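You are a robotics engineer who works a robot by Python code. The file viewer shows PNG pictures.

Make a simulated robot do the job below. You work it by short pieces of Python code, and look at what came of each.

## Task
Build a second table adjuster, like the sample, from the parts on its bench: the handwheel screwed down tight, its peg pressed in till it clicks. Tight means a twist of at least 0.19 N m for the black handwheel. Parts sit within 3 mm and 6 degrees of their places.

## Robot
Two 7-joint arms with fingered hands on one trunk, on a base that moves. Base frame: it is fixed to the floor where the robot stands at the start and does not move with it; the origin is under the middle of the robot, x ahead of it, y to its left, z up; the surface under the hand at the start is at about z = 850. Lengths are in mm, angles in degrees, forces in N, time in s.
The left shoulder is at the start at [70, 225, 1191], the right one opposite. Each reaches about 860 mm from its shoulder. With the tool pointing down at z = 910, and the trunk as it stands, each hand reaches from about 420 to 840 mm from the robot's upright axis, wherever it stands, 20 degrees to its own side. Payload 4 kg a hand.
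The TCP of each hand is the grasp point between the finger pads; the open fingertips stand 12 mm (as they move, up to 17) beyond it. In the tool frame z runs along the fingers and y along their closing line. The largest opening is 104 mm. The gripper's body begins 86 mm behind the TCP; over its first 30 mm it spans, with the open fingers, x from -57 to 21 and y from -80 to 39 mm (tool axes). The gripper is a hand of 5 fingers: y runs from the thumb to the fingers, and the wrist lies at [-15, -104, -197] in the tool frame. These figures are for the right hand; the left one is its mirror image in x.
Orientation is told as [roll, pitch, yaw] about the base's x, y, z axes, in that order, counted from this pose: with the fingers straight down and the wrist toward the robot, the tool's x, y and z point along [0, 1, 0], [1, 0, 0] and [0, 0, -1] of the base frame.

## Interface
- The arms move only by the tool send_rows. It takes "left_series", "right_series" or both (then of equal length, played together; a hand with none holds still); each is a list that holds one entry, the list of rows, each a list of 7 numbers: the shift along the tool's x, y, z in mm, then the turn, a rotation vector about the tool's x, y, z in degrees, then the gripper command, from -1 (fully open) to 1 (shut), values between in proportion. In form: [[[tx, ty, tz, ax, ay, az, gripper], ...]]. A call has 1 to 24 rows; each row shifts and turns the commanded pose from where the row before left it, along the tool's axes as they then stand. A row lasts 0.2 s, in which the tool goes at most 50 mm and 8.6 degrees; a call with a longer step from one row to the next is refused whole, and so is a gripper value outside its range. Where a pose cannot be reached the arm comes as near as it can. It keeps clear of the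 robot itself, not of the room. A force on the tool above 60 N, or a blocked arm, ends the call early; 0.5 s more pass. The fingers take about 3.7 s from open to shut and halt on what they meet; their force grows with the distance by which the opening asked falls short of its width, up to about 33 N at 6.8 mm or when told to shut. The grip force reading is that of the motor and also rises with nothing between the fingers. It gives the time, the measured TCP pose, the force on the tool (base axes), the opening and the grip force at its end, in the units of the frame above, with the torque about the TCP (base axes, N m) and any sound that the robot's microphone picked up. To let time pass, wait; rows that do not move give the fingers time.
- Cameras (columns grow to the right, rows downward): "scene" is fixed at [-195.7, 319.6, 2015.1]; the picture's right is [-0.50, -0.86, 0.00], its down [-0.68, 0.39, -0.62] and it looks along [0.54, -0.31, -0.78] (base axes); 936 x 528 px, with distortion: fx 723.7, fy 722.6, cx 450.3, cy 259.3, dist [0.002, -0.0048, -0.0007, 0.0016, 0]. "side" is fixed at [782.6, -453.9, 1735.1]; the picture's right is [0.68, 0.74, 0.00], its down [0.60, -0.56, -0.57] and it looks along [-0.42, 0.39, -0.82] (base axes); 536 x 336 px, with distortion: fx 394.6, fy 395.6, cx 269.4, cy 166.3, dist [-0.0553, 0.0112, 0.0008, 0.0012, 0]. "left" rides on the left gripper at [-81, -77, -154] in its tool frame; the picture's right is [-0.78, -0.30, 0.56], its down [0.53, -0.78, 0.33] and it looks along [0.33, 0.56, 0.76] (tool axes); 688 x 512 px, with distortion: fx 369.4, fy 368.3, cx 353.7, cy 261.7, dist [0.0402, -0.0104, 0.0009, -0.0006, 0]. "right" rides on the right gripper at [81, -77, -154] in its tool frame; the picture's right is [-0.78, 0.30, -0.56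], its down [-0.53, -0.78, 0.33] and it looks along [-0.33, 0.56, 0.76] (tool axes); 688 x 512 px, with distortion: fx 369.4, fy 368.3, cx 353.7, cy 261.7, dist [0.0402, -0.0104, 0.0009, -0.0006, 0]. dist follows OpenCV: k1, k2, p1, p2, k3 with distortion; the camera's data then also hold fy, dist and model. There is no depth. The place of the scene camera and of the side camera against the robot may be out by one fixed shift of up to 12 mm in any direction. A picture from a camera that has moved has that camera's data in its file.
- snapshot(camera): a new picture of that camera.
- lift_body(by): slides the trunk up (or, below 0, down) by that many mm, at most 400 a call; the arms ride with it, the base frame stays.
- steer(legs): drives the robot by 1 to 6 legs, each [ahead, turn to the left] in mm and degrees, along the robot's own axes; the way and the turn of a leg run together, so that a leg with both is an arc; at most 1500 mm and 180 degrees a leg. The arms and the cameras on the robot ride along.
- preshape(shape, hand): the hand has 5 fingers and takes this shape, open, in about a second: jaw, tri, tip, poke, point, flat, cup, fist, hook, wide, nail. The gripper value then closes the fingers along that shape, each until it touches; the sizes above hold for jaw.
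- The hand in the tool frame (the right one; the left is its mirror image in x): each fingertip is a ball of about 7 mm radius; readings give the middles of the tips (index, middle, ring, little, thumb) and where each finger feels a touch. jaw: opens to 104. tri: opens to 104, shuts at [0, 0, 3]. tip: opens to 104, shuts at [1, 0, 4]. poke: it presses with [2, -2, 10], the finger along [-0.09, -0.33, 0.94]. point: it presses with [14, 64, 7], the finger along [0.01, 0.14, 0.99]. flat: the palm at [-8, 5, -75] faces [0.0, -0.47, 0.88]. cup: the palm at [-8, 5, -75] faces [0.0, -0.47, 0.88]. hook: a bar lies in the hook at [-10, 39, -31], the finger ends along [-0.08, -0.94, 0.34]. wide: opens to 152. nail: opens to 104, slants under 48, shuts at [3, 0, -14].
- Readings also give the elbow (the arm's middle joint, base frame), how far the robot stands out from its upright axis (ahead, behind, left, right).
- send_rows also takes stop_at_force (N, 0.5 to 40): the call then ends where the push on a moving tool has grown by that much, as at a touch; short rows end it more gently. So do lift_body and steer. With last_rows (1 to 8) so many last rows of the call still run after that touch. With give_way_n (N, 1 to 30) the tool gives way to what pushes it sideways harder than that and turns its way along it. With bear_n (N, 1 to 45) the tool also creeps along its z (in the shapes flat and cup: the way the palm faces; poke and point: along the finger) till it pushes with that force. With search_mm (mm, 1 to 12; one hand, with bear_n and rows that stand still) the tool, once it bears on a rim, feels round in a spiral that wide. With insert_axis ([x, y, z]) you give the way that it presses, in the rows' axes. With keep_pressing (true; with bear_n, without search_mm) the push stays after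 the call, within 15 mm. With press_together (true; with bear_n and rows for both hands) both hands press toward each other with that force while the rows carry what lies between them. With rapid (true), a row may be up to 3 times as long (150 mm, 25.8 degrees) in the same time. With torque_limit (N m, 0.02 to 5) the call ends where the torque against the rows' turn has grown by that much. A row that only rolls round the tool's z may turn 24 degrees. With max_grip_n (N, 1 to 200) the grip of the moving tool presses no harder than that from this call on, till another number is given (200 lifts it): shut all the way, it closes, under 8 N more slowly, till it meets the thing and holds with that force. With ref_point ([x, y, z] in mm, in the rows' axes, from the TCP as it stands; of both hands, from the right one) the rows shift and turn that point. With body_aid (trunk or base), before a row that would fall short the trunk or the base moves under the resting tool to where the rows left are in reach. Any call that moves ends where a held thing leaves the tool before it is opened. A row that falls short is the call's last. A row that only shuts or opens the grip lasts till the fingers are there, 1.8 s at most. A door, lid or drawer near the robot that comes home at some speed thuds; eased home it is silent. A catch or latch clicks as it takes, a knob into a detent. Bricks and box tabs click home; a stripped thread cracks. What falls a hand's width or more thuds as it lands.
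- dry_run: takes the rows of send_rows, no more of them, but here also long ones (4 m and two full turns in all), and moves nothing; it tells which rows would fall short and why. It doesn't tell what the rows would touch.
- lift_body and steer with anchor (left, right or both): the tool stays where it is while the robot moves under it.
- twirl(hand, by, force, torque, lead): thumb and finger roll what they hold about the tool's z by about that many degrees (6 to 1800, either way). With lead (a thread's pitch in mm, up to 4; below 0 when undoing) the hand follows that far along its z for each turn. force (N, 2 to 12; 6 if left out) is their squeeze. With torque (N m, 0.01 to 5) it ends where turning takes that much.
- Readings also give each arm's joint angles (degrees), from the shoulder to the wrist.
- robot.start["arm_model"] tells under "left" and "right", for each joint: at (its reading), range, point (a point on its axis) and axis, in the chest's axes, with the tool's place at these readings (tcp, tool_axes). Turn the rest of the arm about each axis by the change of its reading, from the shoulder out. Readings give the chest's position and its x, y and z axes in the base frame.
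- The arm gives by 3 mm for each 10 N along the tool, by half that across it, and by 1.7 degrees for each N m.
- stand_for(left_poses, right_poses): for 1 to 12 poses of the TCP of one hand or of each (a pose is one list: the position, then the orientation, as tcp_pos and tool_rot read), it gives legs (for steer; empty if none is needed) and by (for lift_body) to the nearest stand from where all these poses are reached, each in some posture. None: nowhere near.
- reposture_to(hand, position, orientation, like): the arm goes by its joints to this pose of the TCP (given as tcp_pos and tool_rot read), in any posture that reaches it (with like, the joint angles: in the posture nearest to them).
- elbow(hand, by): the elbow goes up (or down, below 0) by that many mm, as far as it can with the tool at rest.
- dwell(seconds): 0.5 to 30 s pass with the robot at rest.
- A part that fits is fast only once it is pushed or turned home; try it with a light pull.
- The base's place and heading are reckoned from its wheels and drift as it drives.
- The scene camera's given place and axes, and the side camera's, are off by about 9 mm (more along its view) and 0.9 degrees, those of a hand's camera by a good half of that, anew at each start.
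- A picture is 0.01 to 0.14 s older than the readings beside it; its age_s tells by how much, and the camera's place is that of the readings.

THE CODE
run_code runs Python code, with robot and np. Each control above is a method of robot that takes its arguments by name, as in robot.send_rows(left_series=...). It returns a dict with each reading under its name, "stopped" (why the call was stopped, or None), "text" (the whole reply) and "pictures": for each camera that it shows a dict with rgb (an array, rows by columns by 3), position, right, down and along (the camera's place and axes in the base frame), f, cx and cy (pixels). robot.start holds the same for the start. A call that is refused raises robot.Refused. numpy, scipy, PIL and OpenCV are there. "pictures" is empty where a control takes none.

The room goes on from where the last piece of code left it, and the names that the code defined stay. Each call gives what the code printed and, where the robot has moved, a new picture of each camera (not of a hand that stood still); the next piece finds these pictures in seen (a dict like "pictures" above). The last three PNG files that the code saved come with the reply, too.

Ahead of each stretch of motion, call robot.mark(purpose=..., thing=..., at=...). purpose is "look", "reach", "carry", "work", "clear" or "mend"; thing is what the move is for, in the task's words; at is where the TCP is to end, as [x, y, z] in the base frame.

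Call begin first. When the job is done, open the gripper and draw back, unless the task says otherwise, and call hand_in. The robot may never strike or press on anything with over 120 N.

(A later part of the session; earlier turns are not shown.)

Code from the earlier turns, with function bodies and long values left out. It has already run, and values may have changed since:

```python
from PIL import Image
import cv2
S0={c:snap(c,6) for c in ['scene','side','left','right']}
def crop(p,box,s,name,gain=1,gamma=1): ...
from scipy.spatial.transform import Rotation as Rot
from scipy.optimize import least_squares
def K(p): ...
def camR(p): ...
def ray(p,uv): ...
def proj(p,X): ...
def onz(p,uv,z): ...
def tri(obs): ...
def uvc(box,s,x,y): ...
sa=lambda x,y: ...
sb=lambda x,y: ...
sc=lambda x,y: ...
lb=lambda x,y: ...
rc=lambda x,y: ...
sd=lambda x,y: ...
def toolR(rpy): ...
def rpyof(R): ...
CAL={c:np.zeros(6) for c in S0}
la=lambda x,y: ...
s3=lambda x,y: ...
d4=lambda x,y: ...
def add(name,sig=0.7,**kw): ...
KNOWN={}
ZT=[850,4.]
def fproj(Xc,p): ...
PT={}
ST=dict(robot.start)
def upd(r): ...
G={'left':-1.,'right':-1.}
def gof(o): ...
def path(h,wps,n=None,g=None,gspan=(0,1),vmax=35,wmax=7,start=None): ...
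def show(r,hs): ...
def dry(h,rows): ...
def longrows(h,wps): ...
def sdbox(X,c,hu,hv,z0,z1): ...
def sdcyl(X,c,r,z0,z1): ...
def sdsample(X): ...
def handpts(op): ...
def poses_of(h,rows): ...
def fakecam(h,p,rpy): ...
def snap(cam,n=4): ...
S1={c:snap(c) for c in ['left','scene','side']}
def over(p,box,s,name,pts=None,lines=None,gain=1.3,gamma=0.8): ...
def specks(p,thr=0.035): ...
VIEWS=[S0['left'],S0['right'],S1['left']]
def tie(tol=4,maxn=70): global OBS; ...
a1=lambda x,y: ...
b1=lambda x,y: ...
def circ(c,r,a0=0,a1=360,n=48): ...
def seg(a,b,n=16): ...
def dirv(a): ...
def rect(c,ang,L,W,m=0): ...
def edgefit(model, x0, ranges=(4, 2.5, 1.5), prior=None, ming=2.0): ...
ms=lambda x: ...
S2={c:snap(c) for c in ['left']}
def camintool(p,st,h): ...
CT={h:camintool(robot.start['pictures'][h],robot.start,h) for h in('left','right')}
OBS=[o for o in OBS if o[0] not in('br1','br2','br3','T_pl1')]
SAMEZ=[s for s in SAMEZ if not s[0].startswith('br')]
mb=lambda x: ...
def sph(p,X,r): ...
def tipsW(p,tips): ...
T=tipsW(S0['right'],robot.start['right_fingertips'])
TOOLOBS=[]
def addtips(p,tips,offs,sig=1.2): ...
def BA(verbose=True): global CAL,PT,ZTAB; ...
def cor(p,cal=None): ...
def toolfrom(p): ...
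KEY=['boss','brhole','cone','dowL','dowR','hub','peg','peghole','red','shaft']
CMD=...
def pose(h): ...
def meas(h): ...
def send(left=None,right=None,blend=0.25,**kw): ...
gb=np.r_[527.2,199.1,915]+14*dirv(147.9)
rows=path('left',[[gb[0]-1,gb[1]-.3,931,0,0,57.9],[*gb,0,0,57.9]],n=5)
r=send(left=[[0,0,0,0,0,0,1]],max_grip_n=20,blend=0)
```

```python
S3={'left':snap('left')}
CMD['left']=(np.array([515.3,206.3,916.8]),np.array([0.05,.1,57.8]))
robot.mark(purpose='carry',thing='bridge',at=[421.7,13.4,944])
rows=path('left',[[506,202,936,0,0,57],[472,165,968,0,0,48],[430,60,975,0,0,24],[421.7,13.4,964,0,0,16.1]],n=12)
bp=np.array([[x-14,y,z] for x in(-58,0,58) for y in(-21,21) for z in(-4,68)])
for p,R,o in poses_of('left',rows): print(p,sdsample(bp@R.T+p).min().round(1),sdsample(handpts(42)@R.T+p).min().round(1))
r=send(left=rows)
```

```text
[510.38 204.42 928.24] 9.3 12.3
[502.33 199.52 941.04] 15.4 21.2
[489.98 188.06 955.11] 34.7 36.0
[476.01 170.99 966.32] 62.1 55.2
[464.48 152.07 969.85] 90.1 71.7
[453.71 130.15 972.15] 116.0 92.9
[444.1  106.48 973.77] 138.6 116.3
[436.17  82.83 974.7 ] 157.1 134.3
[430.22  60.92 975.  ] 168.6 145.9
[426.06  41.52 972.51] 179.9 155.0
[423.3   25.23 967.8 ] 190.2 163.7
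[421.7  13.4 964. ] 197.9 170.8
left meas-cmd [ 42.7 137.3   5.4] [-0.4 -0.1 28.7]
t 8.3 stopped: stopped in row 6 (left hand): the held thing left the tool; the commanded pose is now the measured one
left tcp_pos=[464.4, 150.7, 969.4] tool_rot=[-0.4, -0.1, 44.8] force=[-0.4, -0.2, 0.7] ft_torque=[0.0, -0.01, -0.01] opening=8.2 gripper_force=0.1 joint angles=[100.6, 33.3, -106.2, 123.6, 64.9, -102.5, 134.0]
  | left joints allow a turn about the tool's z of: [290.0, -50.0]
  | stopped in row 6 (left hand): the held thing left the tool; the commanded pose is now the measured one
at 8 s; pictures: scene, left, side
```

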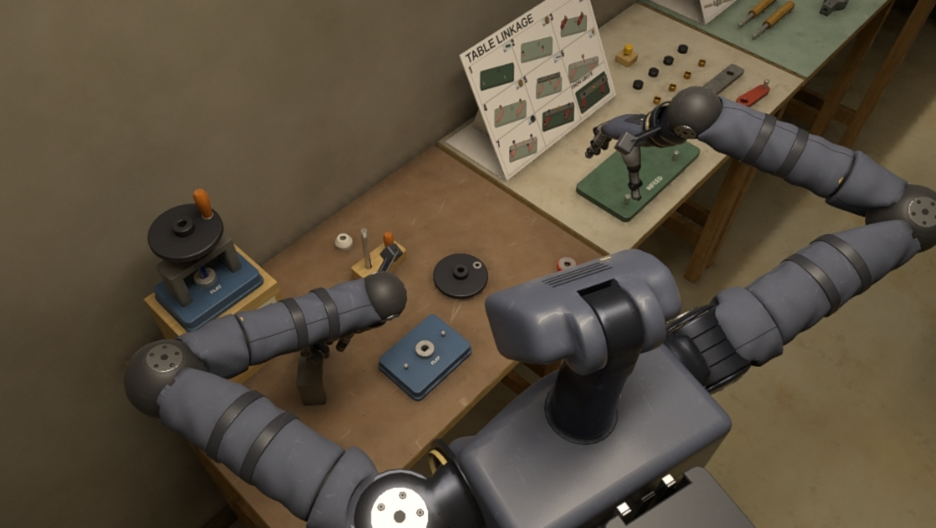

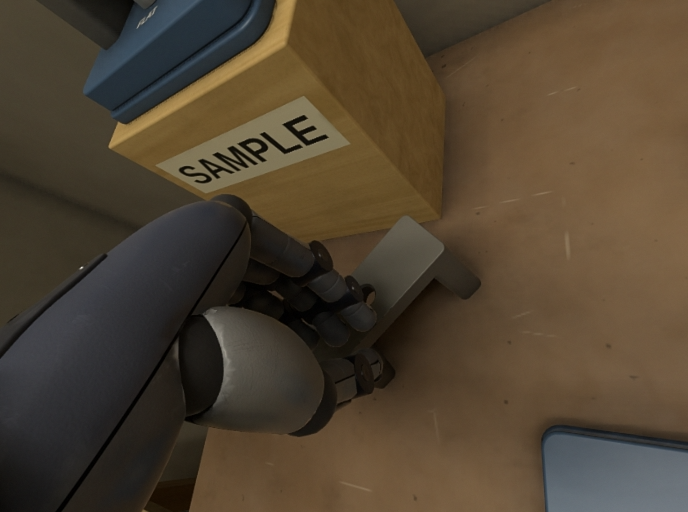

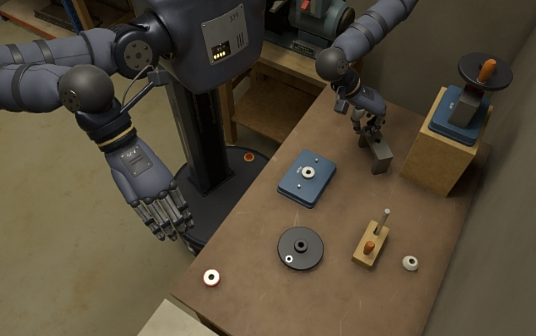

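```python
S4={c:snap(c) for c in['left','scene','side']}
VIEWS+= [S3['left'],S4['left']]; tie(3); BA(KEY)
q=cor(S4['left']); c1,c2=onz(q,(406,214),921),onz(q,(446,246),921); print(c1,c2)
d=c2-c1; ang=np.degrees(np.arctan2(d[1],d[0]))+90; c=(c1+c2)/2-58*dirv(ang); print(ang,c)
def m4(x):
    c=np.array([x[0],x[1],921.]);u,v=dirv(x[2]),dirv(x[2]+90)
    return [(S4['left'],s) for s in(seg(c+53*u+20.8*v,c+12*u+20.8*v),seg(c+53*u-20.8*v,c-30*u-20.8*v),seg(c+57.9*u-16*v,c+57.9*u+16*v))]
xb=edgefit(m4,[c[0],c[1],ang],ranges=(6,3,1.5),ming=1)
c=np.r_[xb[:2],921];u,v=dirv(xb[2]),dirv(xb[2]+90)
over(S4['left'],(300,200,500,410),5,'a.png',None,rect(c,xb[2],116,42)+rect([*xb[:2],ZTAB],xb[2],116,42)+[seg(c-21*v+38*u-[0,0,k],c-21*v+20*u-[0,0,k]) for k in(12,20)],gain=1.8)
c=np.r_[(PT['pl_top2']+PT['pl_top3'])[:2]/2,PT['pl_top2'][2]+26+72];u,v=dirv(-73.9),dirv(16.1)
over(S1['left'],(0,0,340,260),4,'b.png',None,rect(c,-73.9,116,42)+[seg(c-21*v+38*u-[0,0,k],c-21*v+20*u-[0,0,k]) for k in(10,20,30)]+[circ(c+[0,0,k],18,120,300) for k in(0,14,26)]+[circ(c+[0,0,36],12,120,300)],gain=1.6);
```

```text
specks [31, 35, 26, 17, 14, 30] ties 36 [22, 7, 21, 15, 11, 24]
cost 26.5 n 236 zt 848.15 1.48
scene [ 4.47 -1.32  0.61  0.12  0.25 -0.03] [5.04 5.01 3.38 0.21 0.21 0.13]
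side [-3.57  0.57 -6.9  -0.1  -0.21 -0.4 ] [4.23 4.75 2.65 0.27 0.25 0.19]
left [ 0.18 -3.15  9.72  0.31 -0.2   0.35] [0.52 0.56 0.89 0.14 0.14 0.14]
right [ 1.56  0.15  0.2  -0.23 -0.1   0.05] [0.88 0.9  1.26 0.2  0.21 0.17]
 view left [ 0.27  0.28  0.7   0.04 -0.01  0.02]
 view left [-0.43 -0.46 -0.05 -0.   -0.02 -0.03]
 view left [-0.08  0.62 -0.94 -0.05 -0.05  0.03]
boss [425.8    0.1  888.01] [1.11 1.02 1.97]
brhole [527.87 199.12 920.67] [0.6  0.99 1.48]
cone [754.81  11.79 869.72] [1.35 0.93 1.72]
dowL [412.6   45.77 884.33] [1.1  1.05 1.81]
dowR [439.36 -46.59 884.35] [1.11 1.01 1.81]
hub [ 554.23 -153.05  878.21] [1.16 0.9  1.77]
peg [670.27 -54.02 927.26] [1.21 0.94 1.57]
peghole [ 557.42 -193.91  864.22] [1.26 0.93 1.89]
red [ 469.66 -355.01  860.99] [1.4  1.26 2.33]
shaft [654.     1.2  986.78] [1.03 0.82 1.53]
[552.76 180.24 921.  ] [534.66 145.51 921.  ]
-27.52855867549158 [492.28 189.69 921.  ]
fit [492.66 189.73 -27.75] mad 0.1 n 48
at 9 s; pictures: a.png, b.png
```

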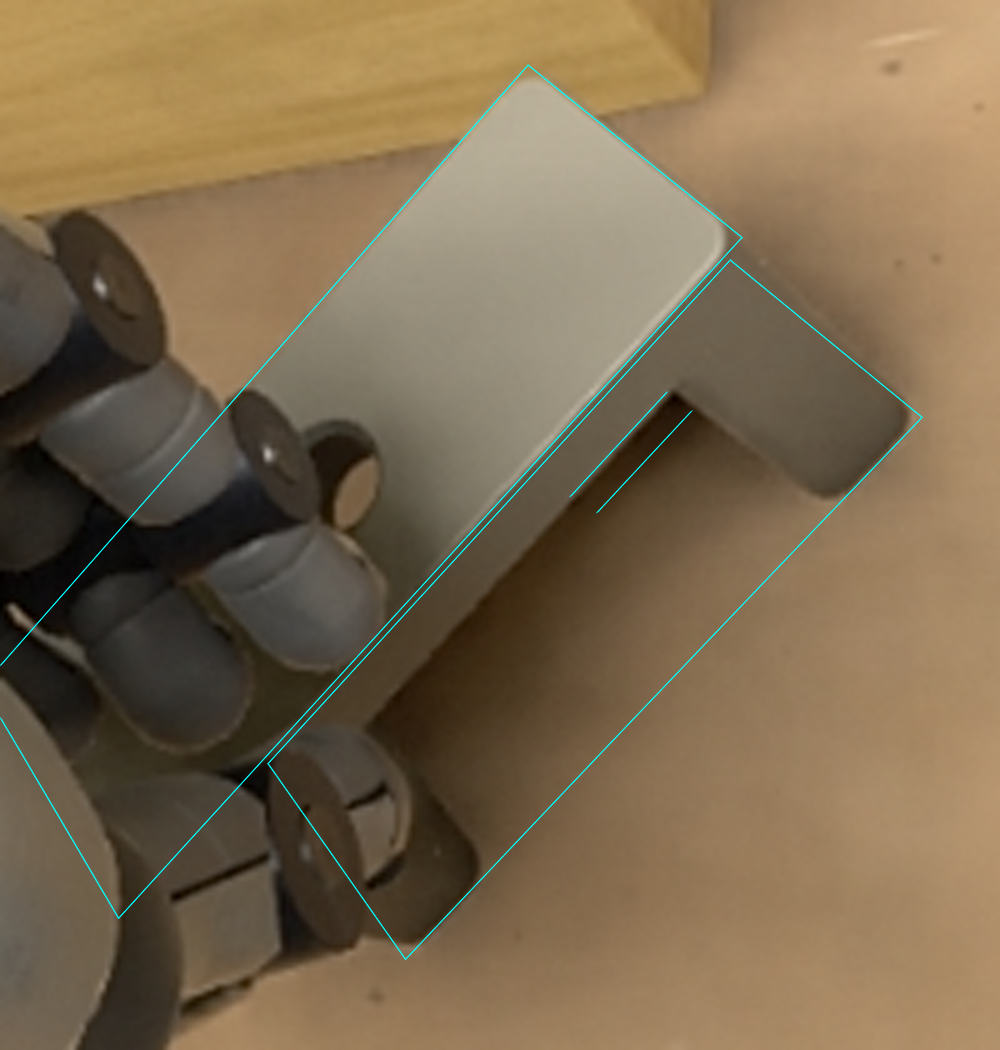

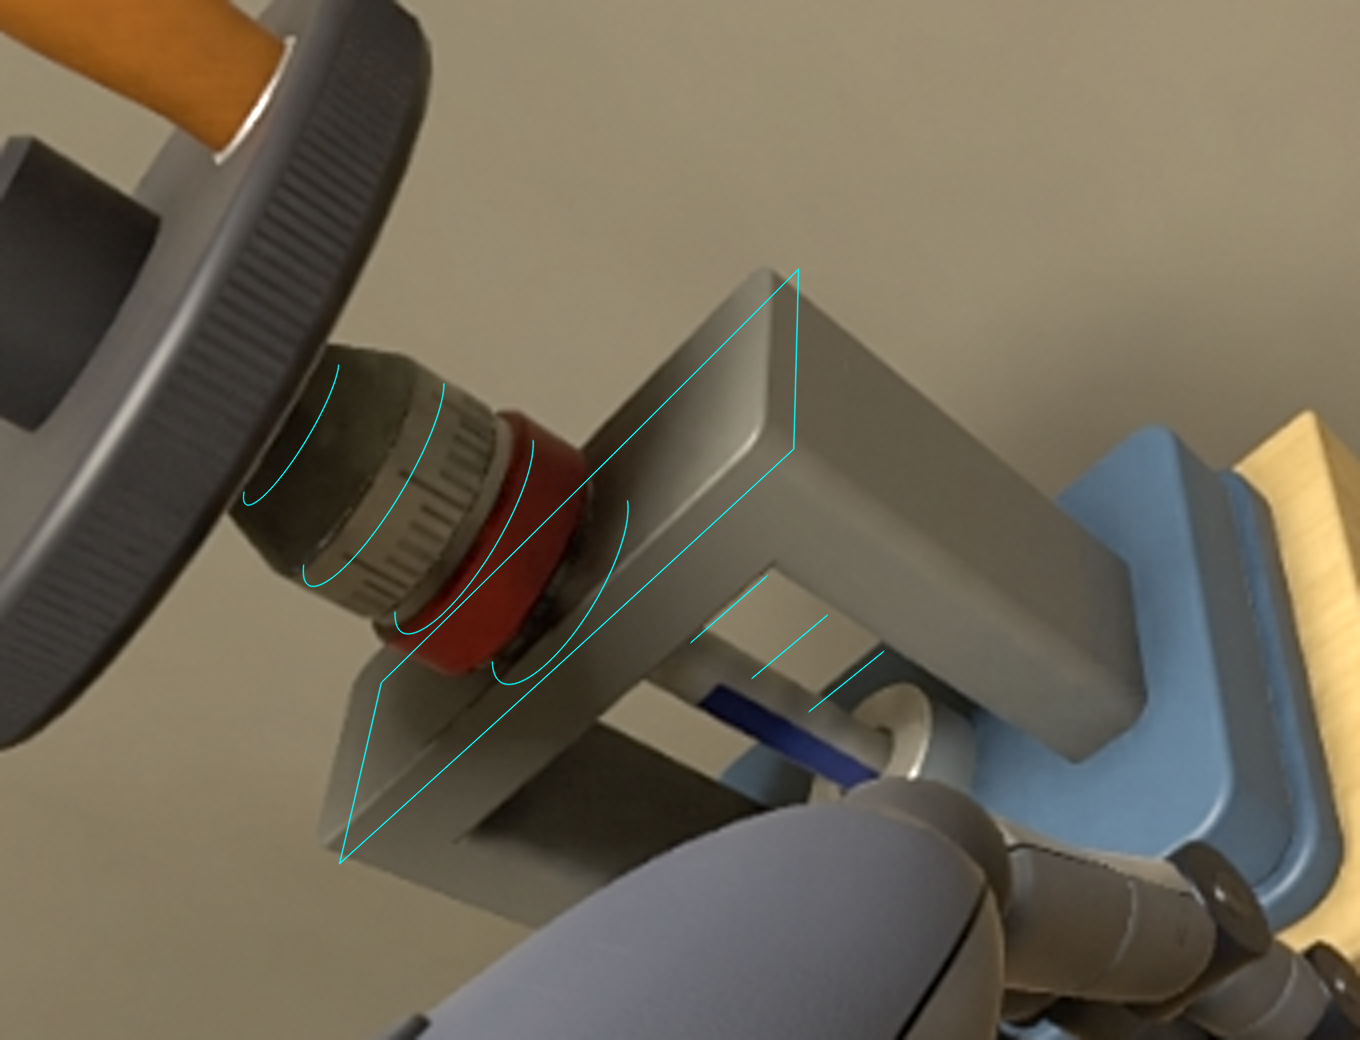

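```python
p_,R_=toolfrom(S4['left']); CMD['left']=(p_,rpyof(R_)); print(CMD['left'])
gb=np.r_[xb[:2],914.3]-1.5*dirv(xb[2]+180); yw=xb[2]+90
robot.mark(purpose='mend',thing='bridge',at=gb.tolist())
G['left']=gof(62)
rows=path('left',[[gb[0]-3,gb[1]-4,952,0,0,yw-2],[gb[0],gb[1],938,0,0,yw]],n=10)
r=send(left=rows,max_grip_n=200)
if r['left_opening']>54:
    r=send(left=path('left',[[*gb,0,0,yw]],n=4))
    r=send(left=[[0,0,0,0,0,0,1]],blend=0); print(r['left_fingertips'])
    S5={'left':snap('left')}
    r=send(left=[[0,0,-3,0,0,0,1]]*3+[[0,0,0,0,0,0,1]]*2,blend=0); print(r['left_fingertips'])
    S6={'left':snap('left')}
    Image.fromarray(np.hstack([crop(s['left'],(270,210,570,440),3,'a.png',1.8,.8) for s in(S5,S6)])).save('a.png')
```

```text
(array([464.17, 151.53, 968.28]), array([-0.21, -0.01, 44.83]))
left meas-cmd [1.21 1.17 1.3 ] [-0.2  -0.3  -0.05]
t 11.0 stopped: None
left tcp_pos=[495.2, 190.2, 939.3] tool_rot=[-0.2, -0.3, 62.2] force=[1.2, -0.2, -0.4] ft_torque=[-0.01, -0.01, -0.02] opening=61.7 gripper_force=0.1 joint angles=[99.5, 33.0, -111.3, 113.4, 68.0, -101.6, 142.3]
  | left joints allow a turn about the tool's z of: [110.0, -40.0]
left meas-cmd [-0.19 -1.53  0.5 ] [0.   0.2  0.05]
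t 12.1 stopped: None
left tcp_pos=[493.8, 187.5, 914.8] tool_rot=[0.0, 0.2, 62.3] force=[0.4, 0.0, 0.5] ft_torque=[0.01, 0.02, 0.02] opening=61.7 gripper_force=0.0 joint angles=[96.8, 32.5, -112.3, 112.5, 65.7, -100.0, 143.3]
  | left joints allow a turn about the tool's z of: [100.0, -40.0]
left meas-cmd [-0.34 -0.75  0.28] [ 0.   -0.05 -0.36]
t 14.0 stopped: None
left tcp_pos=[493.6, 187.9, 914.7] tool_rot=[0.0, 0.0, 61.9] force=[0.8, 0.7, -0.4] ft_torque=[0.02, 0.04, -0.17] opening=31.2 gripper_force=32.5 joint angles=[96.8, 32.6, -112.4, 112.6, 65.6, -100.0, 143.0]
  | left_mean force: [0.33, 0.73, 0.19]
  | left_touch: [[-5.4, 20.9, 4.3], [10.4, 21.1, 4.5], [26.8, 21.1, -0.4], [42.7, 18.8, -7.6], [0.2, -20.4, 2.6]]
  | right_mean force: [0.13, -0.16, 0.01]
  | left joints allow a turn about the tool's z of: [100.0, -40.0]
[[-5.2, 24.8, 3.5], [11.2, 24.5, 4.0], [27.7, 25.3, -0.1], [42.7, 22.3, -11.5], [0.1, -24.8, 3.1]]
left meas-cmd [ 1.26  0.34 -3.32] [ 0.    0.15 -0.06]
t 15.2 stopped: None
left tcp_pos=[495.2, 189.0, 920.1] tool_rot=[0.0, 0.2, 62.2] force=[0.1, -0.9, -11.7] ft_torque=[0.02, 0.0, 0.0] opening=29.3 gripper_force=33.0 joint angles=[97.2, 32.8, -111.8, 112.7, 66.2, -100.5, 142.9]
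  | left_mean force: [-0.16, 0.25, -11.6]
  | left_touch: [[-4.0, 21.4, 3.4], [11.6, 20.3, 3.9], [26.7, 19.1, 0.5], [41.2, 18.4, -6.9], [-1.6, -21.1, 3.0]]
  | right_mean force: [0.05, 0.24, -0.1]
  | left joints allow a turn about the tool's z of: [100.0, -40.0]
[[-5.2, 24.8, 3.5], [11.2, 24.5, 4.0], [26.9, 23.9, -0.1], [41.7, 20.0, -11.9], [-2.0, -25.3, 2.9]]
at 15 s; pictures: scene, left, side, a.png
```

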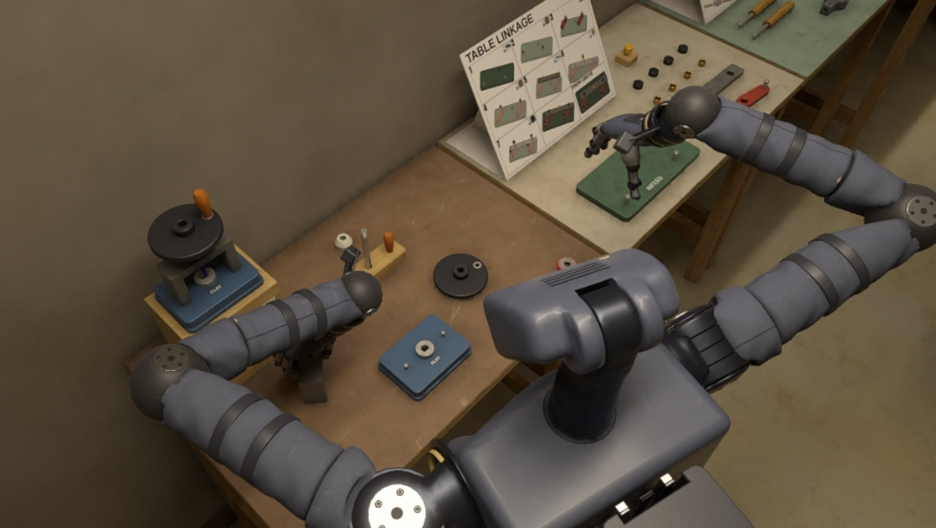

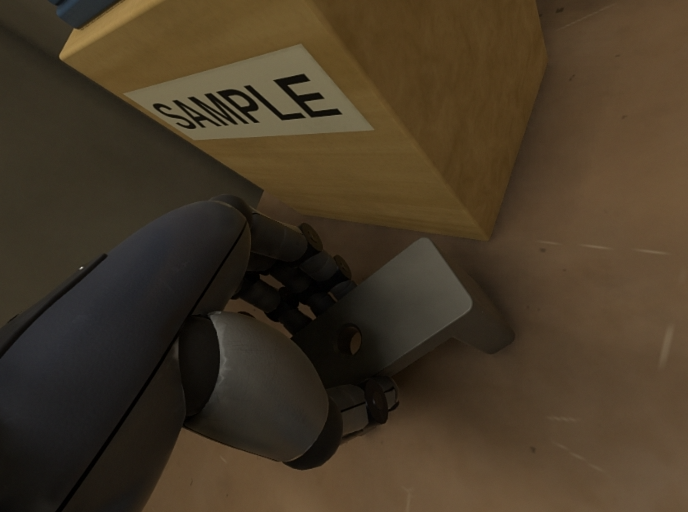

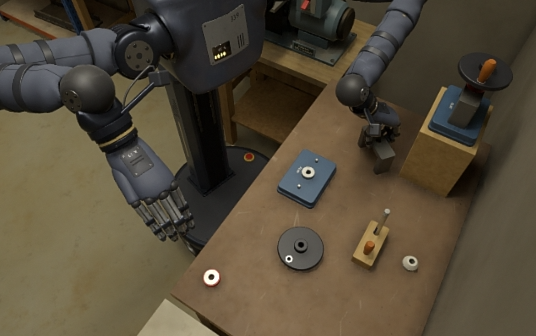

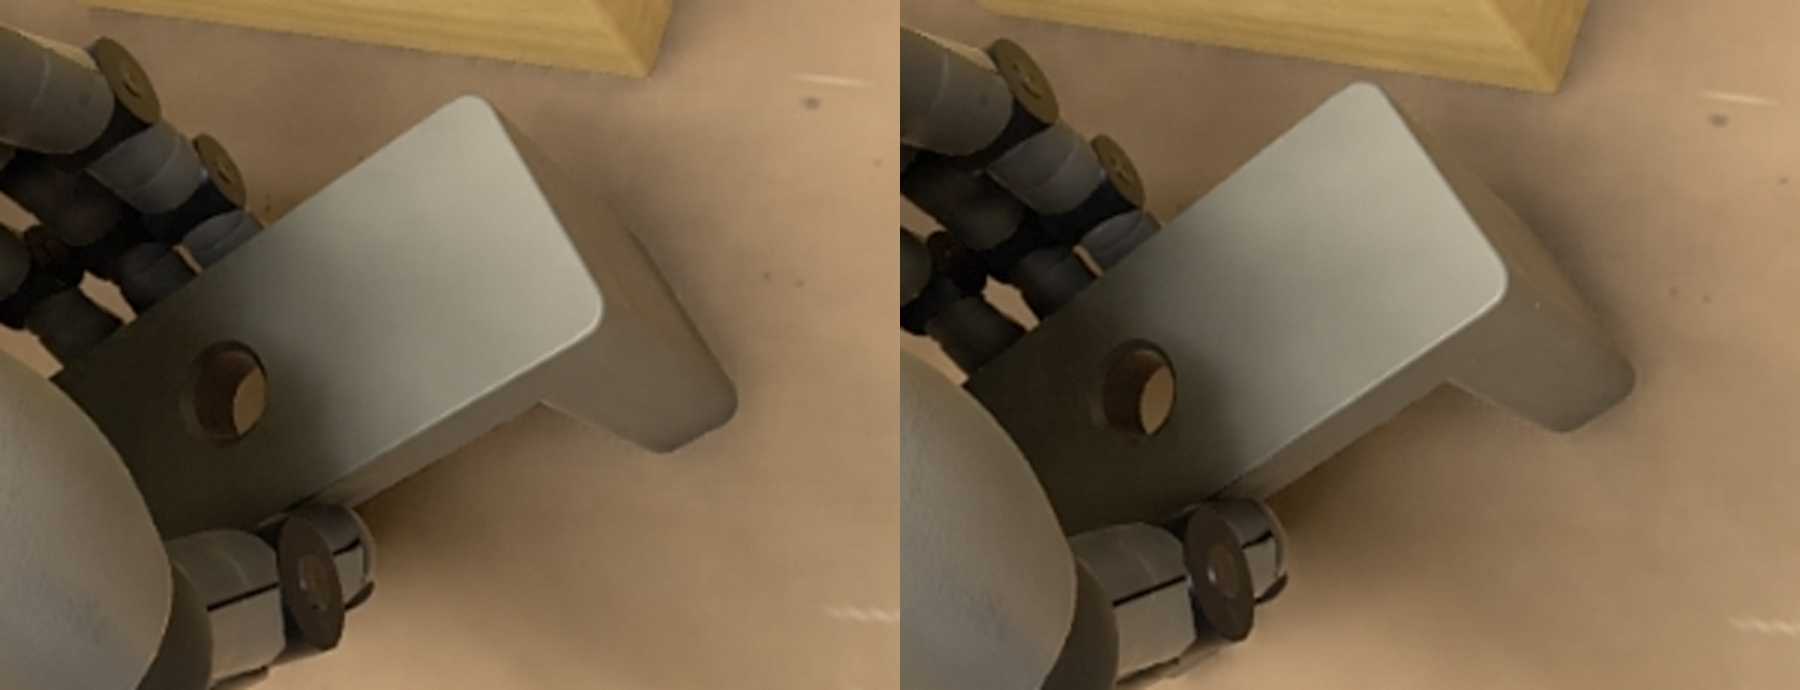

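```python
# bridge frame: origin at the top's middle, x along tool x, y along tool y, z down
BR=[seg([-53,20.8,0],[-15,20.8,0]),seg([-53,-20.8,0],[-12,-20.8,0]),seg([-57.9,-16,0],[-57.9,16,0]),
    seg([-36,-20.8,14],[-12,-20.8,14],10),seg([-53,-20.8,72],[-43,-20.8,72],6),seg([-57.9,-16,72],[-57.9,0,72],8),seg([-38.8,-19.6,20],[-38.8,-19.6,66],12)]
def brT(x): return np.array(x[:3]),Rot.from_rotvec(np.radians(x[3:6])).as_matrix()
def inhand(p,x0,curves=BR,rg=(5,3,1.5),prior=[3,3,3,4,4,6]):
    p_,R_=toolfrom(p)
    def m(x):
        t,R=brT(x); return [(p,(c@R.T+t)@R_.T+p_) for c in curves]
    x=edgefit(m,x0,ranges=rg,ming=.7,prior=prior); return x,[c for _,c in m(x)]
x5,L5=inhand(S5['left'],[1.5,0,-6.3,0,0,0])
x6,L6=inhand(S6['left'],x5+[0,0,0,0,0,-4])
S7={'left':snap('left')}
x7,L7=inhand(S7['left'],x6)
Image.fromarray(np.hstack([over(s['left'],(270,210,570,440),3,'a.png',None,L,1.8,.8) for s,L in((S5,L5),(S7,L7))])).save('a.png')
```

```text
fit [ 1.4   1.09 -5.67 -0.72 -0.57 -0.81] mad 0.08 n 83
fit [ 0.3   0.86 -5.03 -1.11 -0.3  -4.6 ] mad 0.07 n 83
fit [ 0.31  0.88 -4.98 -1.13 -0.28 -4.61] mad 0.08 n 83
at 15 s; pictures: a.png
```

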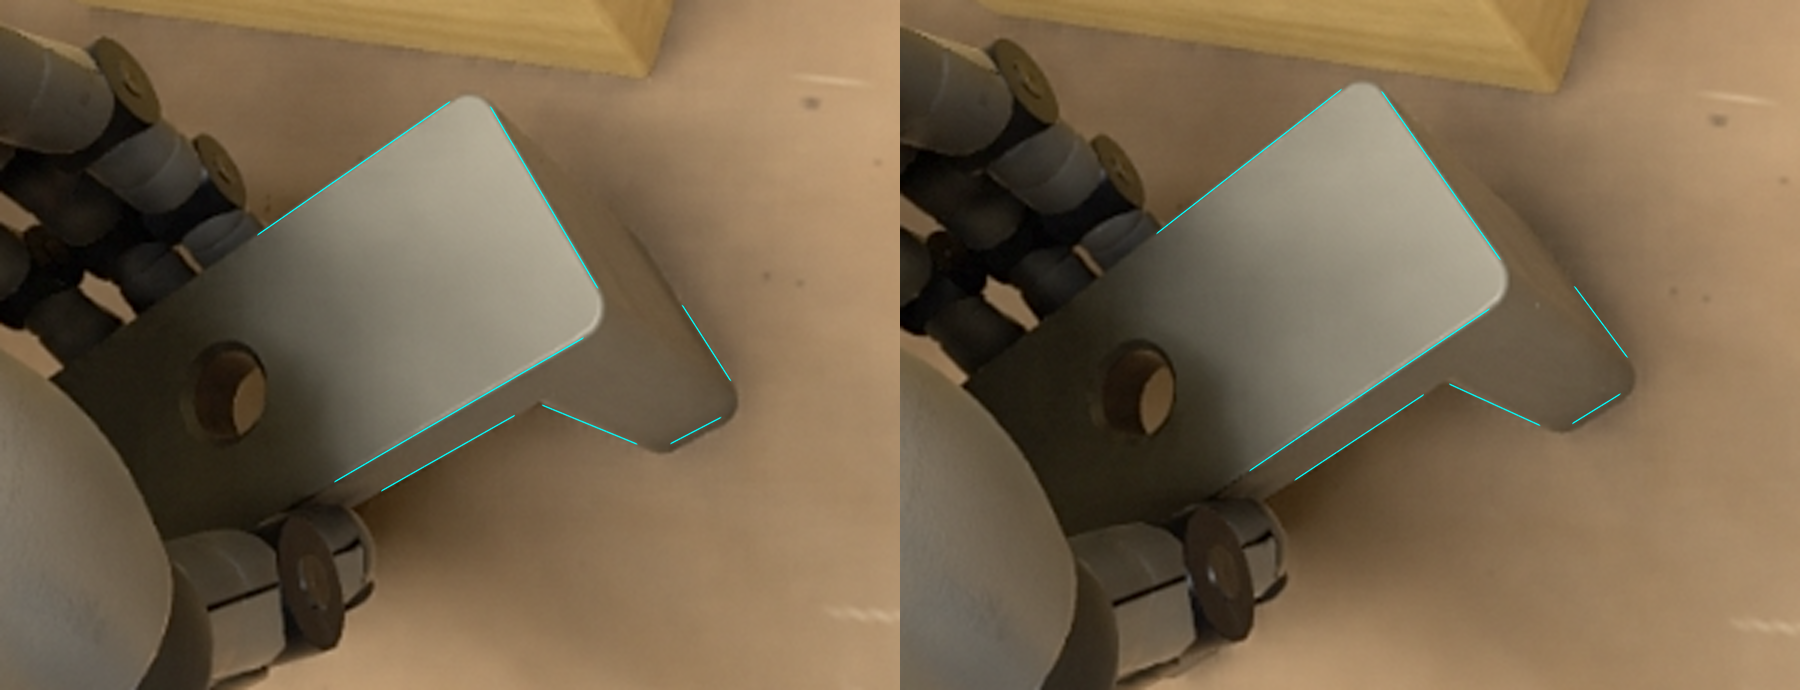

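```python
robot.mark(purpose='carry',thing='bridge',at=[425,-1,943])
rows=path('left',[[489,178,950,0,0,59],[460,100,973,0,0,38],[424.8,-0.8,966,0,0,11.5]],n=14)
r=send(left=rows,blend=0)
S8={c:snap(c) for c in['left','scene','side']}
x8,L8=inhand(S8['left'],x7)
over(S8['left'],(250,180,688,512),3,'a.png',PT,L8,1.6,.8);
```

```text
left meas-cmd [ 53.3 151.8  -0.3] [-0.1 -0.2 40.2]
t 16.5 stopped: stopped in row 5 (left hand): the held thing left the tool; the commanded pose is now the measured one
left tcp_pos=[478.1, 151.0, 965.7] tool_rot=[-0.1, -0.2, 51.7] force=[0.6, -0.5, 0.1] ft_torque=[0.01, 0.0, 0.01] opening=4.5 gripper_force=0.1 joint angles=[102.7, 30.1, -109.3, 118.1, 69.1, -101.6, 138.4]
  | left joints allow a turn about the tool's z of: [290.0, -40.0]
  | stopped in row 5 (left hand): the held thing left the tool; the commanded pose is now the measured one
fit [ 0.94  2.8   3.59 -0.44  1.29 -8.73] mad 0.38 n 61
at 16 s; pictures: scene, left, side, a.png
```

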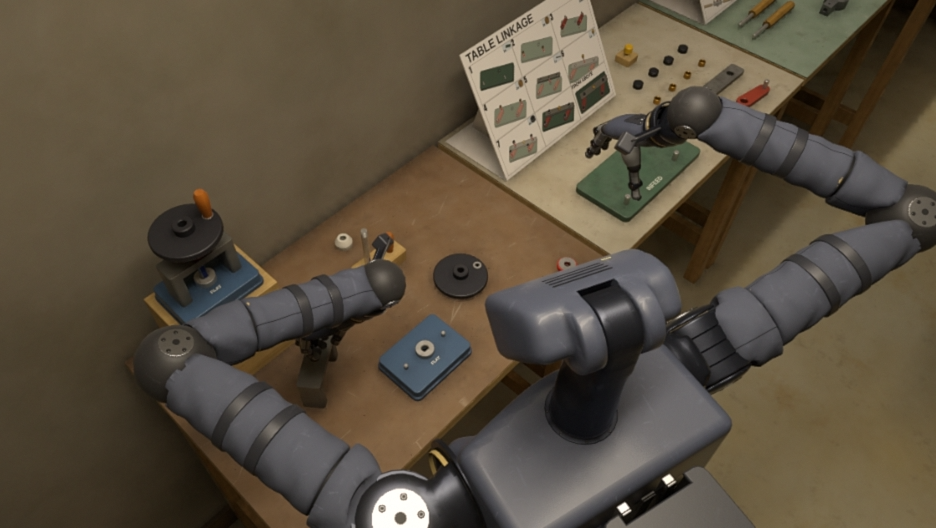

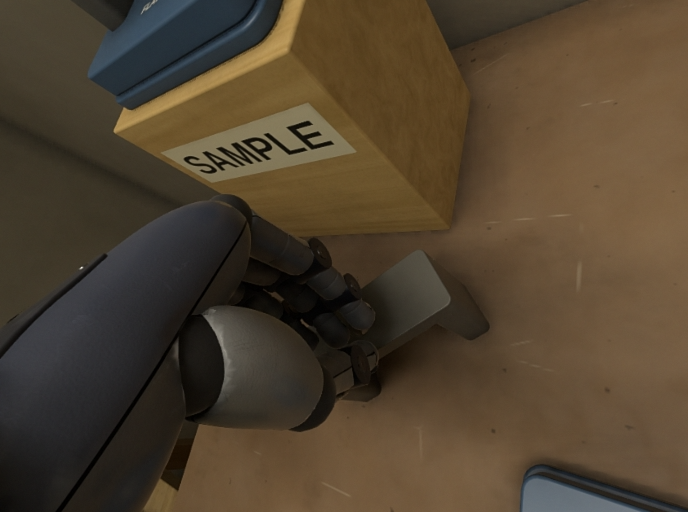

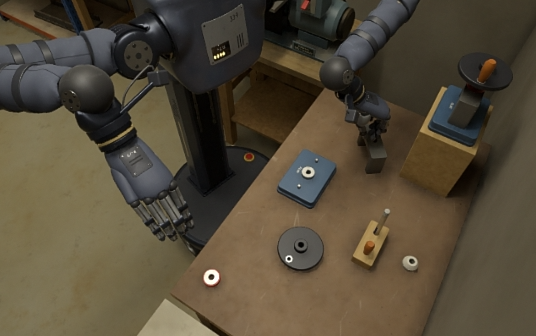

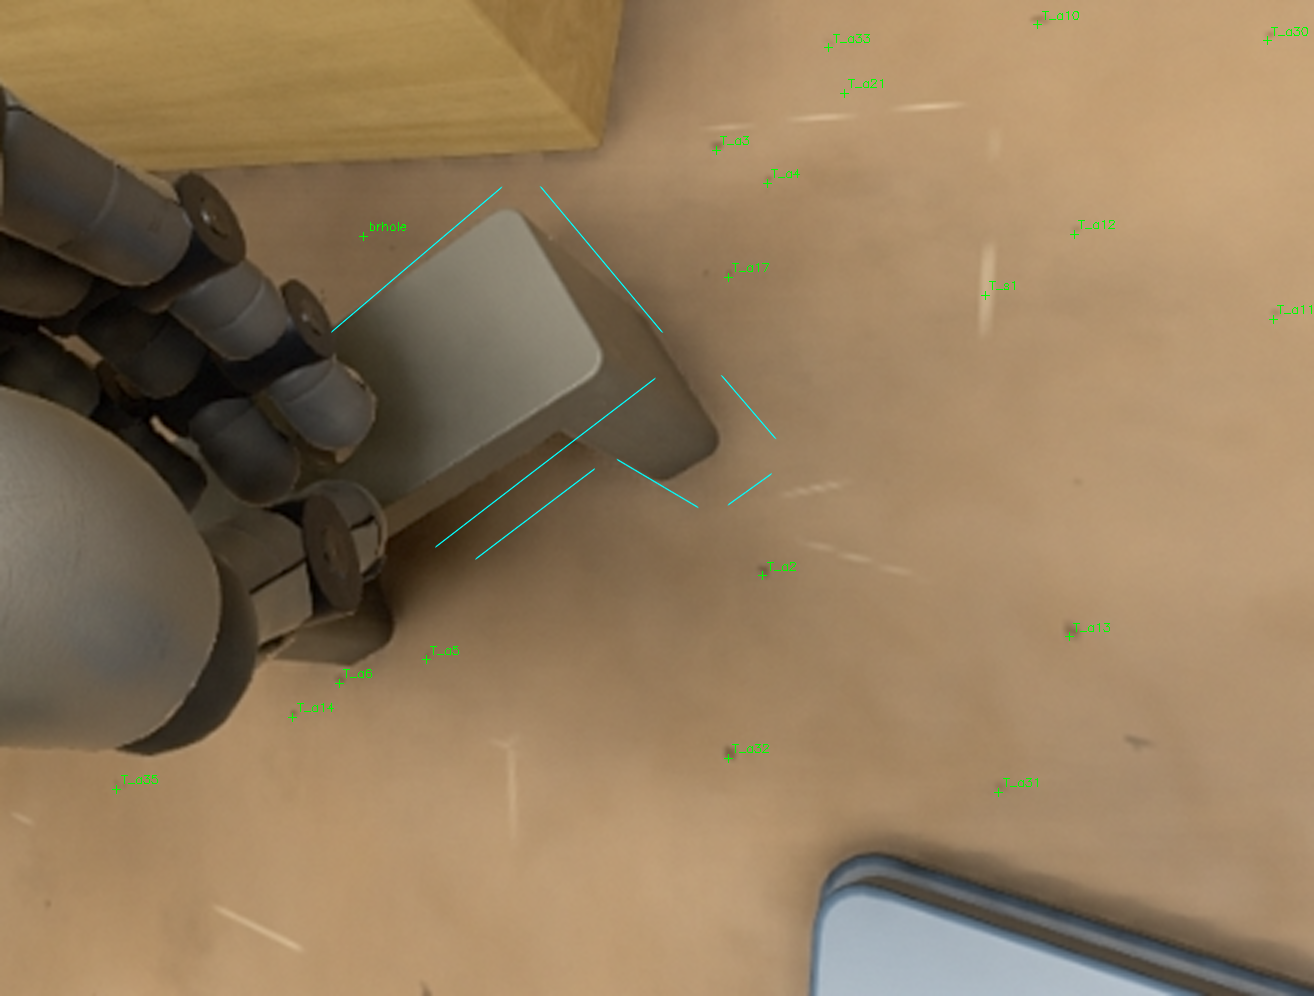

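```python
S8={c:snap(c) for c in['left','scene','side']}
VIEWS+= [S8['left']]; tie(3); BA(KEY)
q=cor(S8['left']); c1,c2=onz(q,(421,247),920.5),onz(q,(453,301),920.5)
d=c2-c1; ang=np.degrees(np.arctan2(d[1],d[0]))+90; c=(c1+c2)/2-58*dirv(ang); print(ang,c)
def m4(x):
    c=np.array([x[0],x[1],920.5]);u,v=dirv(x[2]),dirv(x[2]+90)
    return [(S8['left'],s) for s in(seg(c+53*u+20.8*v,c+18*u+20.8*v),seg(c+53*u-20.8*v,c-0*u-20.8*v),seg(c+57.9*u-16*v,c+57.9*u+16*v))]
xb=edgefit(m4,[c[0],c[1],ang],ranges=(6,3,1.5),ming=1)
def toolplane(p,x,yr=(-90,80),zr=(-110,30),s=5,gain=2.2):
    p_,R_=toolfrom(p); q=cor(p); Y,Z=np.meshgrid(np.arange(*yr,1/s),np.arange(*zr,1/s))
    X=np.c_[np.full(Y.size,x),Y.ravel(),Z.ravel()]@R_.T+p_; uv=fproj((X-q['position'])@camR(q),q).astype(np.float32)
    a=cv2.remap(p['f32'].astype(np.float32),uv[:,0].reshape(Y.shape),uv[:,1].reshape(Y.shape),cv2.INTER_CUBIC)
    a=(np.clip(a/255*gain,0,1)**.7*255).astype(np.uint8)
    for y in range(-80,80,20): cv2.line(a,((y-yr[0])*s,0),((y-yr[0])*s,a.shape[0]),(0,200,0),1); cv2.putText(a,str(y),((y-yr[0])*s+2,12),0,.4,(0,255,0))
    for z in range(-100,30,20): cv2.line(a,(0,(z-zr[0])*s),(a.shape[1],(z-zr[0])*s),(0,200,0),1); cv2.putText(a,str(z),(2,(z-zr[0])*s-2),0,.4,(0,255,0))
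    return a
Image.fromarray(np.hstack([toolplane(S2['left'],-8),toolplane(S5['left'],-8)])).save('a.png')
Image.fromarray(np.hstack([toolplane(S2['left'],-4),toolplane(S5['left'],-4)])).save('b.png')
Image.fromarray(np.hstack([crop(S0['side'],(390,50,480,160),8,'c.png',1.4,.7),crop(S1['side'],(350,20,440,130),8,'c.png',1.4,.7)])).save('c.png')
```

```text
specks [31, 35, 26, 17, 14, 30, 28] ties 39 [22, 7, 21, 15, 11, 27, 25]
cost 29.2 n 286 zt 848.25 1.44
scene [ 4.56 -1.21  0.68  0.13  0.24 -0.02] [5.04 5.   3.37 0.21 0.21 0.13]
side [-3.63  0.42 -6.89 -0.11 -0.2  -0.41] [4.23 4.75 2.64 0.27 0.25 0.19]
left [ 0.21 -3.06  9.79  0.33 -0.21  0.34] [0.5  0.54 0.88 0.13 0.13 0.14]
right [ 1.55  0.17  0.2  -0.23 -0.1   0.06] [0.87 0.9  1.25 0.2  0.21 0.17]
 view left [-0.4  -0.63 -0.12  0.   -0.01 -0.04]
 view left [-0.13  0.4  -0.94 -0.06 -0.03  0.03]
 view left [ 0.03  0.81  0.14 -0.02 -0.05  0.03]
boss [425.96   0.14 888.04] [1.09 1.01 1.95]
brhole [528.04 199.13 920.73] [0.56 0.98 1.45]
cone [754.97  11.82 869.85] [1.33 0.92 1.69]
dowL [412.77  45.82 884.35] [1.08 1.03 1.78]
dowR [439.52 -46.54 884.37] [1.1  1.   1.78]
hub [ 554.37 -153.    878.26] [1.14 0.88 1.75]
peg [670.42 -53.97 927.33] [1.19 0.93 1.55]
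peghole [ 557.57 -193.86  864.26] [1.24 0.91 1.87]
red [ 469.79 -354.95  861.  ] [1.38 1.24 2.31]
shaft [654.12   1.25 986.85] [1.01 0.81 1.51]
-36.276695123426194 [485.1  184.97 920.5 ]
fit [485.14 185.03 -36.04] mad 0.09 n 47
at 16 s; pictures: a.png, b.png, c.png
```

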